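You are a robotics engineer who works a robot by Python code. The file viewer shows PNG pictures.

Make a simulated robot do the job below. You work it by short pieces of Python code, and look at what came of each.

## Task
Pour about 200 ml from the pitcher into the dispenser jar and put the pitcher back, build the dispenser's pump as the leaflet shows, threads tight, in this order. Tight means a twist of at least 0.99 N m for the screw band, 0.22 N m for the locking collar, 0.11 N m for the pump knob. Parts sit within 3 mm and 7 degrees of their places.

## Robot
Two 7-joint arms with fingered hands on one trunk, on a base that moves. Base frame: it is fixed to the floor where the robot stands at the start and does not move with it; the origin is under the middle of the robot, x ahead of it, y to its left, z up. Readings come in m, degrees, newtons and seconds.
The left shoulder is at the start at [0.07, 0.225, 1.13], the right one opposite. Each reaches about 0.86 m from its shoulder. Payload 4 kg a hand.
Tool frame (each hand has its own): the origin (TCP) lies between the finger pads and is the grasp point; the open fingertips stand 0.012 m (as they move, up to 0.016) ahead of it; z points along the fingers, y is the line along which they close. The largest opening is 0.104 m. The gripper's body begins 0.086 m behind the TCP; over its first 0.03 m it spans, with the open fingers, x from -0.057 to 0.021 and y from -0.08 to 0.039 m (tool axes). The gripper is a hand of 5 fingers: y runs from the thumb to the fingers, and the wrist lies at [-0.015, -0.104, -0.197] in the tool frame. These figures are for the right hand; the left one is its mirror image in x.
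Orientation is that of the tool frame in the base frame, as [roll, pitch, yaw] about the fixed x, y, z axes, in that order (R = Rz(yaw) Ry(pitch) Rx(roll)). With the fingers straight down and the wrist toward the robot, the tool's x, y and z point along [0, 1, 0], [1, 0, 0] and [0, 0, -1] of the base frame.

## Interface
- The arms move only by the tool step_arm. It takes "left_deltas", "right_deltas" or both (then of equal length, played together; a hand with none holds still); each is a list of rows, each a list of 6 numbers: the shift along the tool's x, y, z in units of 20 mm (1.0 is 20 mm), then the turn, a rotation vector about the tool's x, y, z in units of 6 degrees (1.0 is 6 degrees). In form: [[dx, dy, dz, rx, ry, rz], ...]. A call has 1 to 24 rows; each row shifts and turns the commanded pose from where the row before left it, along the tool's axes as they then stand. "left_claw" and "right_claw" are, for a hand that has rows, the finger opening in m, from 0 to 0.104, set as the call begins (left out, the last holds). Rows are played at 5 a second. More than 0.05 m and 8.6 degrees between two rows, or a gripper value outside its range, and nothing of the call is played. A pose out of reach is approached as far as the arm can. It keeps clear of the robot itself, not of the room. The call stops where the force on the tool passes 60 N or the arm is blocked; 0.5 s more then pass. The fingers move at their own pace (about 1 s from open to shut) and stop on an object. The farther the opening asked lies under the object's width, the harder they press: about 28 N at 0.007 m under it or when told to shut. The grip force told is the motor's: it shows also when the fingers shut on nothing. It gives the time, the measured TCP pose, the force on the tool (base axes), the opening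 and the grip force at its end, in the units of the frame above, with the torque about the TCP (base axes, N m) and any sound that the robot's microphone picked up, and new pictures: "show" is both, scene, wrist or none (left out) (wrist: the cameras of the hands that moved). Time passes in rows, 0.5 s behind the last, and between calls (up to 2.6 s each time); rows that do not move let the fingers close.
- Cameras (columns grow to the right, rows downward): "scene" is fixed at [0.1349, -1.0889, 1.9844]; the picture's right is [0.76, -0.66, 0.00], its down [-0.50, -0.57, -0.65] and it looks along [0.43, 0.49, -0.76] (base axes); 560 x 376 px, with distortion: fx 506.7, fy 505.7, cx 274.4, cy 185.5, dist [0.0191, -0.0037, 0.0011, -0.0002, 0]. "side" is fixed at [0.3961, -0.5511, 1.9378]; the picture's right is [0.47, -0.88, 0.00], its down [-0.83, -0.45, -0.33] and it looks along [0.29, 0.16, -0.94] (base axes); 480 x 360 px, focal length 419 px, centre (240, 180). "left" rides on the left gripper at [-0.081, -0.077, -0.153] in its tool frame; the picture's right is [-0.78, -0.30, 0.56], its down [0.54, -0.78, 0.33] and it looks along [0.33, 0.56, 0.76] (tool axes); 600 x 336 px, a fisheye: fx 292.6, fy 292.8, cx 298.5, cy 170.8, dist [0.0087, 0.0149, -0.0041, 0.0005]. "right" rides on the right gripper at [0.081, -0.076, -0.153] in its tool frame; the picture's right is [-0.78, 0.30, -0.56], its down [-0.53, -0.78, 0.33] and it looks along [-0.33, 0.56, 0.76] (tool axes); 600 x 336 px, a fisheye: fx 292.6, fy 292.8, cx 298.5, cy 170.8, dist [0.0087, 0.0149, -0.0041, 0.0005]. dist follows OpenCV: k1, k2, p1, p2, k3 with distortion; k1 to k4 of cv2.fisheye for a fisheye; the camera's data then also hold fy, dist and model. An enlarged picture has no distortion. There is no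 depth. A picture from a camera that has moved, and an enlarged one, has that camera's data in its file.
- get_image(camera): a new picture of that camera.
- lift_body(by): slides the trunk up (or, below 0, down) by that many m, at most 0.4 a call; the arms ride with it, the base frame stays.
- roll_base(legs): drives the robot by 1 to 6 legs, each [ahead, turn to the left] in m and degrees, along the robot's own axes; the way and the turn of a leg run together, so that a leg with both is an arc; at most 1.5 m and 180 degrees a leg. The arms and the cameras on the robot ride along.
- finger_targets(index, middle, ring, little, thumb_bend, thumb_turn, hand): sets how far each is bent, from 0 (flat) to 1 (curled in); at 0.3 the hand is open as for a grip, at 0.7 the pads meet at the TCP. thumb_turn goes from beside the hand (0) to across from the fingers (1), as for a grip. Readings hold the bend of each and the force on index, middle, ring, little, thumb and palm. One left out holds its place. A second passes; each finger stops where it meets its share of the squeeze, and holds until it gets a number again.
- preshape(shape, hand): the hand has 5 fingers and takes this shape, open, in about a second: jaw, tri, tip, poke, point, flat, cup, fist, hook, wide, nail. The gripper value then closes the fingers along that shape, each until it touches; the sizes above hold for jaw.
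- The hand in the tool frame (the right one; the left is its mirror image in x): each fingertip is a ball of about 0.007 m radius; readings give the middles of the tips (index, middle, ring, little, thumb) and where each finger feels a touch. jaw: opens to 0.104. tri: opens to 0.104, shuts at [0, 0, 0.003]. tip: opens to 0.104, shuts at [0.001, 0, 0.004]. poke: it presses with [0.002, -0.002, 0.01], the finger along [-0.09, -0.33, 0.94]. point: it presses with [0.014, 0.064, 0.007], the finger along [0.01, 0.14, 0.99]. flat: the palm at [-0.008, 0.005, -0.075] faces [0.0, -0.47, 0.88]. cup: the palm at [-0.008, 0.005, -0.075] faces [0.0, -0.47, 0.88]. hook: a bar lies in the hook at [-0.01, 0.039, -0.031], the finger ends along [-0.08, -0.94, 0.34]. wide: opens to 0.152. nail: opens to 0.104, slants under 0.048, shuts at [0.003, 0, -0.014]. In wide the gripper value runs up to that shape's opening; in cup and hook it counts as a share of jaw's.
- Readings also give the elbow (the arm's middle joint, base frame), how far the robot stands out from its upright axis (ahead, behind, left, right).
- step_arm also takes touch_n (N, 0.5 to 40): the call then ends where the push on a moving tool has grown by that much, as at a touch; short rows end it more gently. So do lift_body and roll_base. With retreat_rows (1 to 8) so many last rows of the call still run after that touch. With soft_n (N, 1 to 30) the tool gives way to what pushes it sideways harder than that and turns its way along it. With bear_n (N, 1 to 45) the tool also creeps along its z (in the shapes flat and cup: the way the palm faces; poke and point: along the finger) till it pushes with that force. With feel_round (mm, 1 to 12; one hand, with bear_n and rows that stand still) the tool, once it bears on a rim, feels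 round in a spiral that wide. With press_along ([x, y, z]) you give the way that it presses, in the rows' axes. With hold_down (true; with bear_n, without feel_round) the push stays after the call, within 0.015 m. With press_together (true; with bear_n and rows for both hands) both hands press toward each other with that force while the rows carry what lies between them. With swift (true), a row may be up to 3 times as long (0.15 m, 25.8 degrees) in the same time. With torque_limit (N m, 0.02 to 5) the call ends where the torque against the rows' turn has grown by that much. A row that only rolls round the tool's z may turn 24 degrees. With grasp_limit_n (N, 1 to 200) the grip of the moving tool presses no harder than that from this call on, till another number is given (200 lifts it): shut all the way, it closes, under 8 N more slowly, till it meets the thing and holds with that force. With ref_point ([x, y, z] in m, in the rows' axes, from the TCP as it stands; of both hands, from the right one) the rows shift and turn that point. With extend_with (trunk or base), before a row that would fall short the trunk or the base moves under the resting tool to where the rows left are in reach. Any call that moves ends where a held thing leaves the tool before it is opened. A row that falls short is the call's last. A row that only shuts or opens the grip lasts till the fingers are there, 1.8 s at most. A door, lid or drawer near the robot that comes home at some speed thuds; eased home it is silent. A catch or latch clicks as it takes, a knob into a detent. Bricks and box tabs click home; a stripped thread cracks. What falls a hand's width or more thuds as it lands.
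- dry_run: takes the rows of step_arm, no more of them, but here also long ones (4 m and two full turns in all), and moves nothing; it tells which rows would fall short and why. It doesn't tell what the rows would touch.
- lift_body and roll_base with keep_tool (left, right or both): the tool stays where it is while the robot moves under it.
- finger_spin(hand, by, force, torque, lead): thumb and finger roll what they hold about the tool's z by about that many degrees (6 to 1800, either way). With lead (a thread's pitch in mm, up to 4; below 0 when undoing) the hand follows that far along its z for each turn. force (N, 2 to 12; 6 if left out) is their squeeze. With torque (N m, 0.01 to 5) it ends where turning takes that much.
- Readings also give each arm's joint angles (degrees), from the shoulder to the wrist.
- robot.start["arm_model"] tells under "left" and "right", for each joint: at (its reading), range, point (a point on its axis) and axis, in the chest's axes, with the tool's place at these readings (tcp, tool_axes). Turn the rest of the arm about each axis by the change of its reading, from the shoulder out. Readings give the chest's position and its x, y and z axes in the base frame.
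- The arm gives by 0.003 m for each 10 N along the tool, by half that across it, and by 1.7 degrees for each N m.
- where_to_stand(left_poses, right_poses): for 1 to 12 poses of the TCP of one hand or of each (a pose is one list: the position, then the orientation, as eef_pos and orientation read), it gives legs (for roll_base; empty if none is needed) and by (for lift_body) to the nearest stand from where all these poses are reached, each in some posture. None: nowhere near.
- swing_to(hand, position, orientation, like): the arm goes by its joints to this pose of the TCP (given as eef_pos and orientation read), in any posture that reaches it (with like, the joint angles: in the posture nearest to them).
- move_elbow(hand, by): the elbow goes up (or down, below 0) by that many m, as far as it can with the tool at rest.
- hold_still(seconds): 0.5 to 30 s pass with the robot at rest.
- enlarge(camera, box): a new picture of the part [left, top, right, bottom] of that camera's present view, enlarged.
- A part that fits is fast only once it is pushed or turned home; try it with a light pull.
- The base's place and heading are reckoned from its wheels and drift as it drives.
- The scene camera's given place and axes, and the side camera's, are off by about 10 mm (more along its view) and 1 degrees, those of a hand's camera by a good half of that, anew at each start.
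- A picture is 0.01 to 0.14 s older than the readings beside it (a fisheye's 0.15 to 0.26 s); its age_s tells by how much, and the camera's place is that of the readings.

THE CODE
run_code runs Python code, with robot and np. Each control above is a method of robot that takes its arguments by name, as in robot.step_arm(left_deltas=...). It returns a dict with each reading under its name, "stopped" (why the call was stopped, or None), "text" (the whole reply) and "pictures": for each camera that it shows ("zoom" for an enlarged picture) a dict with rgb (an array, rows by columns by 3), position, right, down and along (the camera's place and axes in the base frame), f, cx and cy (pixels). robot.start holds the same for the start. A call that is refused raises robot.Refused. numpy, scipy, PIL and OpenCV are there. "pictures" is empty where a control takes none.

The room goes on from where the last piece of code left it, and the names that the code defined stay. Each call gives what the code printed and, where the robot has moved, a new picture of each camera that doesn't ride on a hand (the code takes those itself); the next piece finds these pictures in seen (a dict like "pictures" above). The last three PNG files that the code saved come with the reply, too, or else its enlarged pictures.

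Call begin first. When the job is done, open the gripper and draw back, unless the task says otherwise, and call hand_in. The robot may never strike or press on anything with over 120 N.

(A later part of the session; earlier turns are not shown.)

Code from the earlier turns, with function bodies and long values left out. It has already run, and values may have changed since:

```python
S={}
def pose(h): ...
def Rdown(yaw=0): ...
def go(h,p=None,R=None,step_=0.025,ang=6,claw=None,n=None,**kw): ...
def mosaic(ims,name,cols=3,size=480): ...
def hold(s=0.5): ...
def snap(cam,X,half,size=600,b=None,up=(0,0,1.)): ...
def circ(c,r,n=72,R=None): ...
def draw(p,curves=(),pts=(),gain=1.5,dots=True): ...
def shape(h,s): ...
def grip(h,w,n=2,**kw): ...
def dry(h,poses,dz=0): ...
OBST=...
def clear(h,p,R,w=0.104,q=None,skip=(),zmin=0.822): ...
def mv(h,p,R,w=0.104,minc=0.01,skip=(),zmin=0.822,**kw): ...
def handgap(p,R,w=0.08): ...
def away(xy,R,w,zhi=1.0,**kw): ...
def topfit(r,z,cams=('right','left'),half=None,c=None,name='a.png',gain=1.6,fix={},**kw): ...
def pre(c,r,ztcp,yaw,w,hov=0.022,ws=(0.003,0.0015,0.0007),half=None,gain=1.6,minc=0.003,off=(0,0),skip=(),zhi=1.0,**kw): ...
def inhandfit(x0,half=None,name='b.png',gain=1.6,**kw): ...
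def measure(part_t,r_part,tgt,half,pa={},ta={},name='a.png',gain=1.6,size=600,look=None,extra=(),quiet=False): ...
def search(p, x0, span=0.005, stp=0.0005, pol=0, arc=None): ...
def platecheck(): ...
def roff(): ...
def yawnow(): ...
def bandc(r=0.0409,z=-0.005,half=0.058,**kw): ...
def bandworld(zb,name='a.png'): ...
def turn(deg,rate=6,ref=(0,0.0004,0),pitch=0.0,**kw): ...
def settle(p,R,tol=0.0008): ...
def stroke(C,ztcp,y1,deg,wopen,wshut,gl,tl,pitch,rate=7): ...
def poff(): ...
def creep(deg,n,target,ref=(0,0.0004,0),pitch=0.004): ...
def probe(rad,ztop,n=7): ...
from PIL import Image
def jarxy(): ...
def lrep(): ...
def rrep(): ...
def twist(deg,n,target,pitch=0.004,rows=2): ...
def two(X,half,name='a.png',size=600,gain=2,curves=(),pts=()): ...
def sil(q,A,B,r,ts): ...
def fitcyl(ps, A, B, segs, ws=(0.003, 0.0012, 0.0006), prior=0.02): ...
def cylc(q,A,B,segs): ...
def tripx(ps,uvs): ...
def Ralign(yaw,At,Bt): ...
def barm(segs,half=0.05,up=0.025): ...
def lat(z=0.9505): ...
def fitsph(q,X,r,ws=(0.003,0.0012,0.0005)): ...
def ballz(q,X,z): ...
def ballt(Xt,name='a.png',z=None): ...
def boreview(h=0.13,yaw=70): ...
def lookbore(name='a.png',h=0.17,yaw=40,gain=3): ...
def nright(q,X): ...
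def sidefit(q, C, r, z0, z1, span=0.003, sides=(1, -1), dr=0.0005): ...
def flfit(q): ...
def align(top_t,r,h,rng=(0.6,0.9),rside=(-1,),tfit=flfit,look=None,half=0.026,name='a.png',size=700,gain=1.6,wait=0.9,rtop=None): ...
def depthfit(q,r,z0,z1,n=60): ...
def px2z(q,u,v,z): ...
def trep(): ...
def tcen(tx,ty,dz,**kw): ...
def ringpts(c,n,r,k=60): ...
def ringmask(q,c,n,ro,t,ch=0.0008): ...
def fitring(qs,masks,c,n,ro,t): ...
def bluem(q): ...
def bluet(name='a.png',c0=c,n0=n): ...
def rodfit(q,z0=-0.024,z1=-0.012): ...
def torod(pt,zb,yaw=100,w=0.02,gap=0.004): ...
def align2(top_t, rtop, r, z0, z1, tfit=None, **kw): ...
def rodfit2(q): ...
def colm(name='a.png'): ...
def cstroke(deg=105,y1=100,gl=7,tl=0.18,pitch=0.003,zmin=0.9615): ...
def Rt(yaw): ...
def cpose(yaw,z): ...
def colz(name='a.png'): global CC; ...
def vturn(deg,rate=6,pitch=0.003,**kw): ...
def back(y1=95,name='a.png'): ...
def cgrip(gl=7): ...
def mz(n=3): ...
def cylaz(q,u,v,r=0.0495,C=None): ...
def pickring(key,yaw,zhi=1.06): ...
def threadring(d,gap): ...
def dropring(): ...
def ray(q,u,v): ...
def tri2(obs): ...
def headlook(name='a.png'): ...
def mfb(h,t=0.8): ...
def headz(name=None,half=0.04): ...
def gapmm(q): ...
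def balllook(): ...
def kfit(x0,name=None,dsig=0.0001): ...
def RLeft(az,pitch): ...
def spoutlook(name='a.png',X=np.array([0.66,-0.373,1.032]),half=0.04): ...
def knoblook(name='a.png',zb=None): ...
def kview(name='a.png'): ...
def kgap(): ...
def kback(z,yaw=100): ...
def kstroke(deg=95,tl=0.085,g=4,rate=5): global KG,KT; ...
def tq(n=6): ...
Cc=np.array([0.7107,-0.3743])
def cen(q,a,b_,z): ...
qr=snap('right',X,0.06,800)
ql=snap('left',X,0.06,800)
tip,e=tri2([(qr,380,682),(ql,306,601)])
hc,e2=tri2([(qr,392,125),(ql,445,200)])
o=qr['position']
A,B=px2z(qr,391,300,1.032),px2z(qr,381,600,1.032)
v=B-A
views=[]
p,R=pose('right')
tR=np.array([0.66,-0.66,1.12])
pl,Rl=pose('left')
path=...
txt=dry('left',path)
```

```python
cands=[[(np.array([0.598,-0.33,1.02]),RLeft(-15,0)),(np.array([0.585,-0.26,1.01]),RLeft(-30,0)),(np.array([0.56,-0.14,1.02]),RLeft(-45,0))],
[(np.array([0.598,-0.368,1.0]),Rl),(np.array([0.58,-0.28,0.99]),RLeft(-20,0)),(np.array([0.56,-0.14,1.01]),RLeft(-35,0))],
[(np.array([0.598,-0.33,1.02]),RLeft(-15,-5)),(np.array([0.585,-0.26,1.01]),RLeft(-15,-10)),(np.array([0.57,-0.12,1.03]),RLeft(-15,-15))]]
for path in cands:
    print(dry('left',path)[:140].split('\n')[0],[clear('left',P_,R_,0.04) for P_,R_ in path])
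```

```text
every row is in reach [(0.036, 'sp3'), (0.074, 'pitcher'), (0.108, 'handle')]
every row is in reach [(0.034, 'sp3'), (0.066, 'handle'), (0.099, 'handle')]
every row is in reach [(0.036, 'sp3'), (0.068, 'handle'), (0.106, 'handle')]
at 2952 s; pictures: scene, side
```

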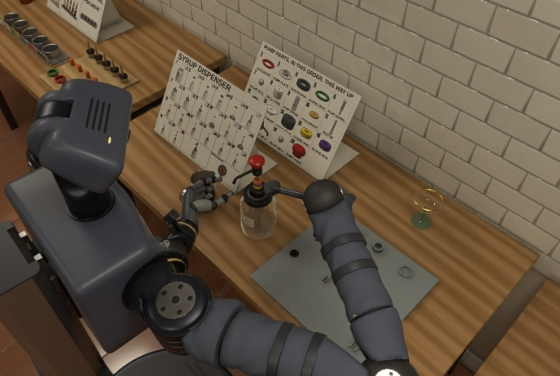

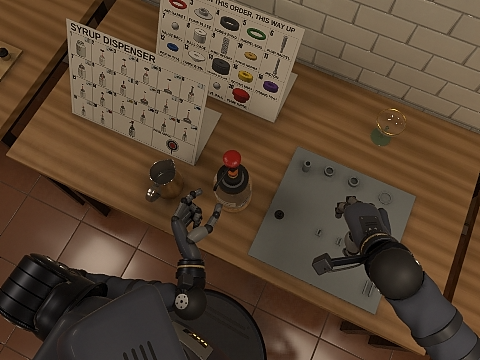

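```python
path=[(np.array([0.597,-0.368,1.027]),RLeft(-10,0))]+cands[0]+[(np.array([0.54,-0.07,1.06]),RLeft(-45,0))]
txt=dry('left',path);print(txt[:100].split('\n')[0])
if not txt.startswith('every'): path=cands[0]
for P_,R_ in path:
    r=go('left',P_,R_,0.01,ang=3,touch_n=3);print(r['stopped'],S['left_eef_pos'])
    if r['stopped']: break
shape('left','jaw');shape('right','jaw');grip('left',0.104,3);grip('right',0.104,3);hold(3)
print(S['left_eef_pos'],S['right_eef_pos'],S['left_gripper_width'],S['right_gripper_width'])
X=np.array([0.70,-0.36,0.93])
qs=[snap('scene',X,0.17,800),snap('left',X,0.17,800)];mosaic([draw(q,[],gain=1.6) for q in qs if q is not None],'a.png',2,800)
Image.fromarray(draw(snap('side',np.array([0.78,-0.47,0.8]),0.4,1000),[],gain=1.7)).save('b.png')
s0=robot.start['pictures'];print(list(s0))
Image.fromarray(np.hstack([s0['side']['rgb'],robot.get_image(camera='side')['pictures']['side']['rgb']])).resize((1728,648),Image.LANCZOS).save('c.png')
```

```text
every row is in reach
None [0.5961, -0.3673, 1.0252]
None [0.598, -0.3306, 1.02]
None [0.5857, -0.2606, 1.0108]
None [0.5588, -0.1386, 1.0209]
None [0.5396, -0.071, 1.0603]
[0.5397, -0.0709, 1.0601] [0.6579, -0.6593, 1.121] 0.1013 0.0991
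['scene', 'right', 'left', 'side']
at 2974 s; pictures: scene, side, a.png, b.png, c.png
```

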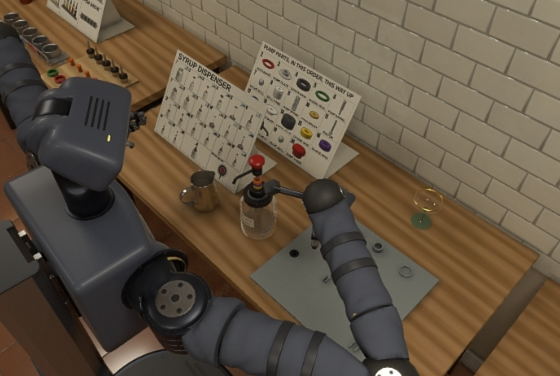

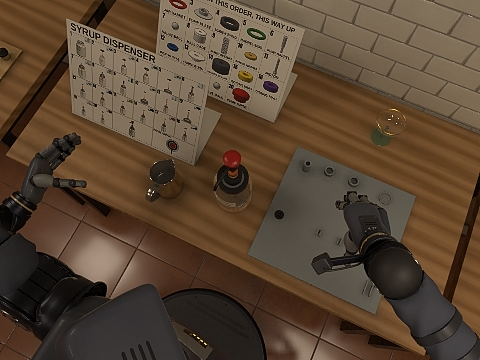

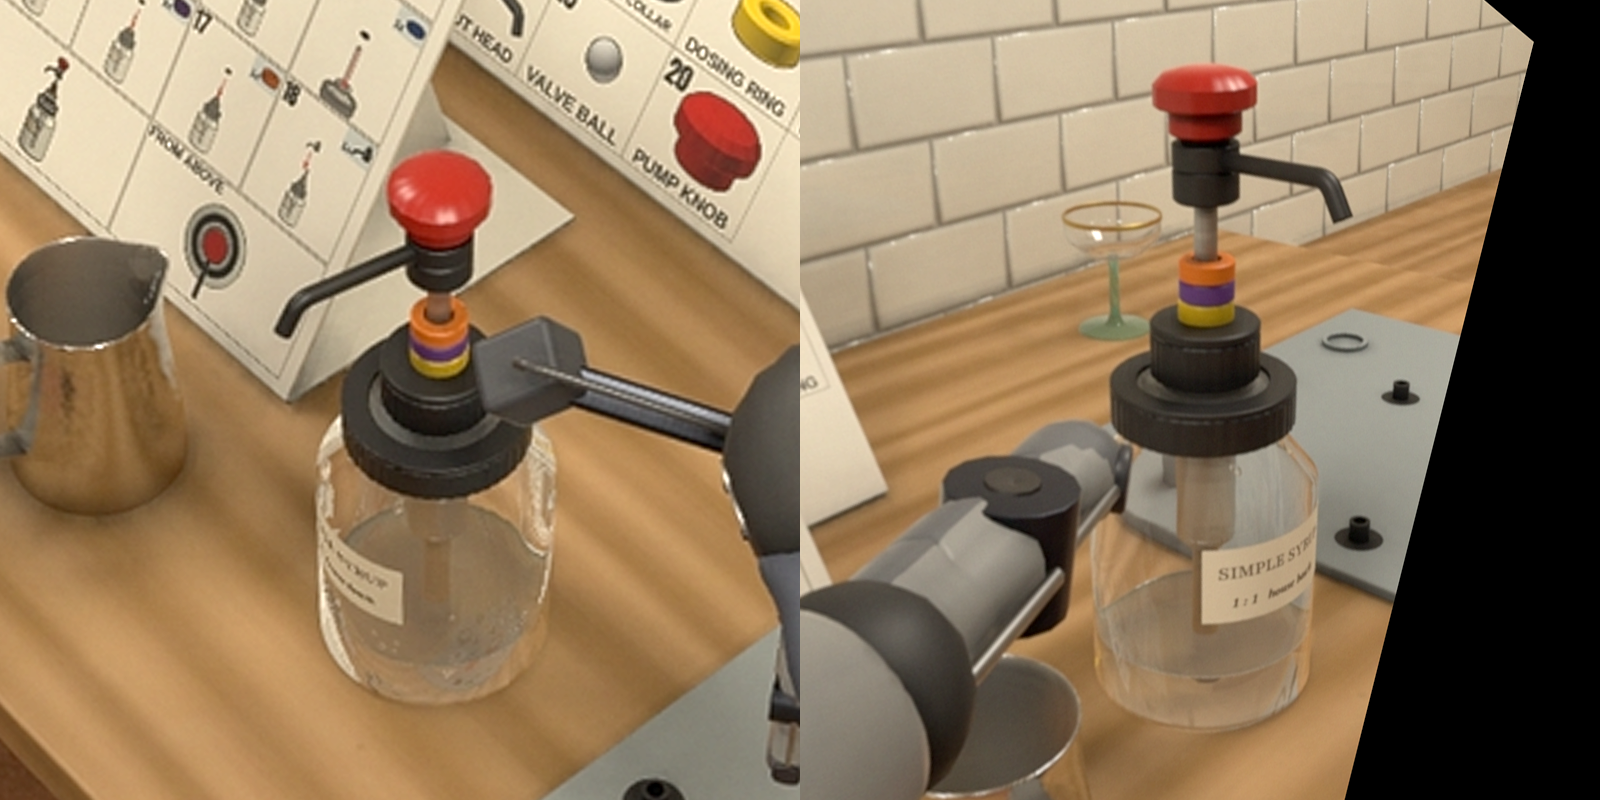

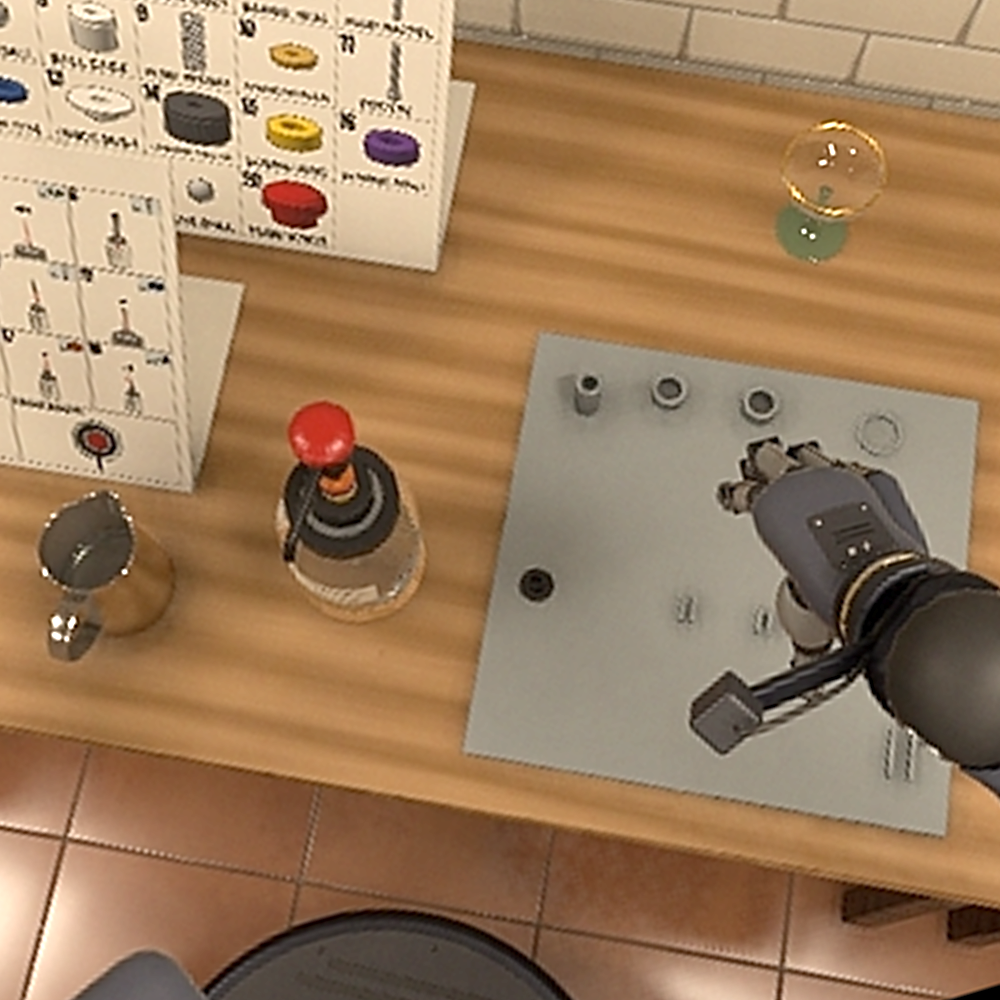

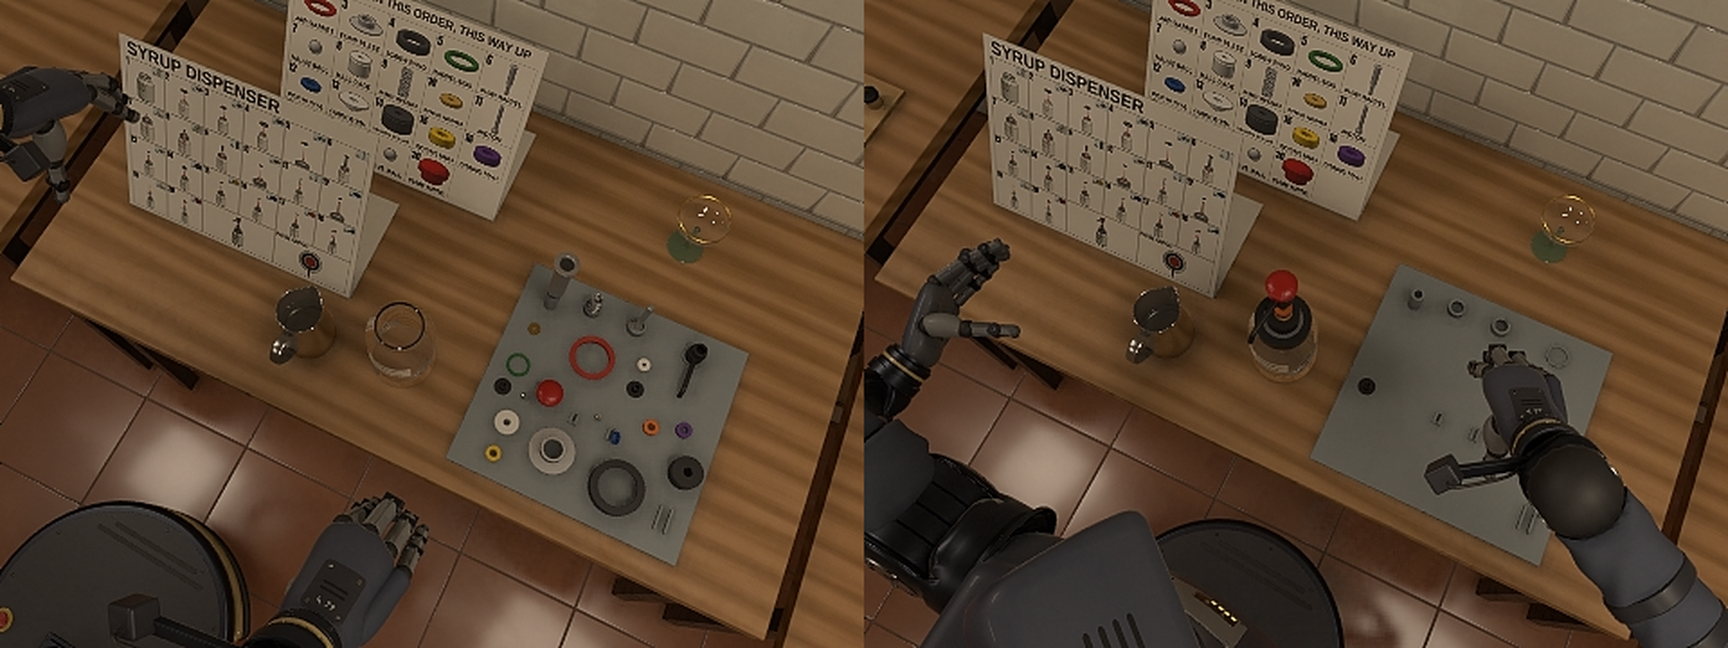

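```python
tip,e=tri2([(qs[0],285,329),(qs[1],543,215)]);hc,e2=tri2([(qs[0],440,193),(qs[1],405,86)]);print(tip,e,hc,e2,np.degrees(np.arctan2(*(tip-hc)[[1,0]]))%360)
print('jar shift cm',np.linalg.norm(Cc-[0.6905,-0.352])*100)
```

```text
[ 0.6367 -0.3675  1.0211] [1.21, 1.21] [ 0.7098 -0.3733  1.0582] [0.46, 0.46] 175.41331862651447
jar shift cm 3.0088702198665893
at 2974 s; pictures: none, as the robot has not moved
```

Request:
hand_in()

```text
Handed in.
```

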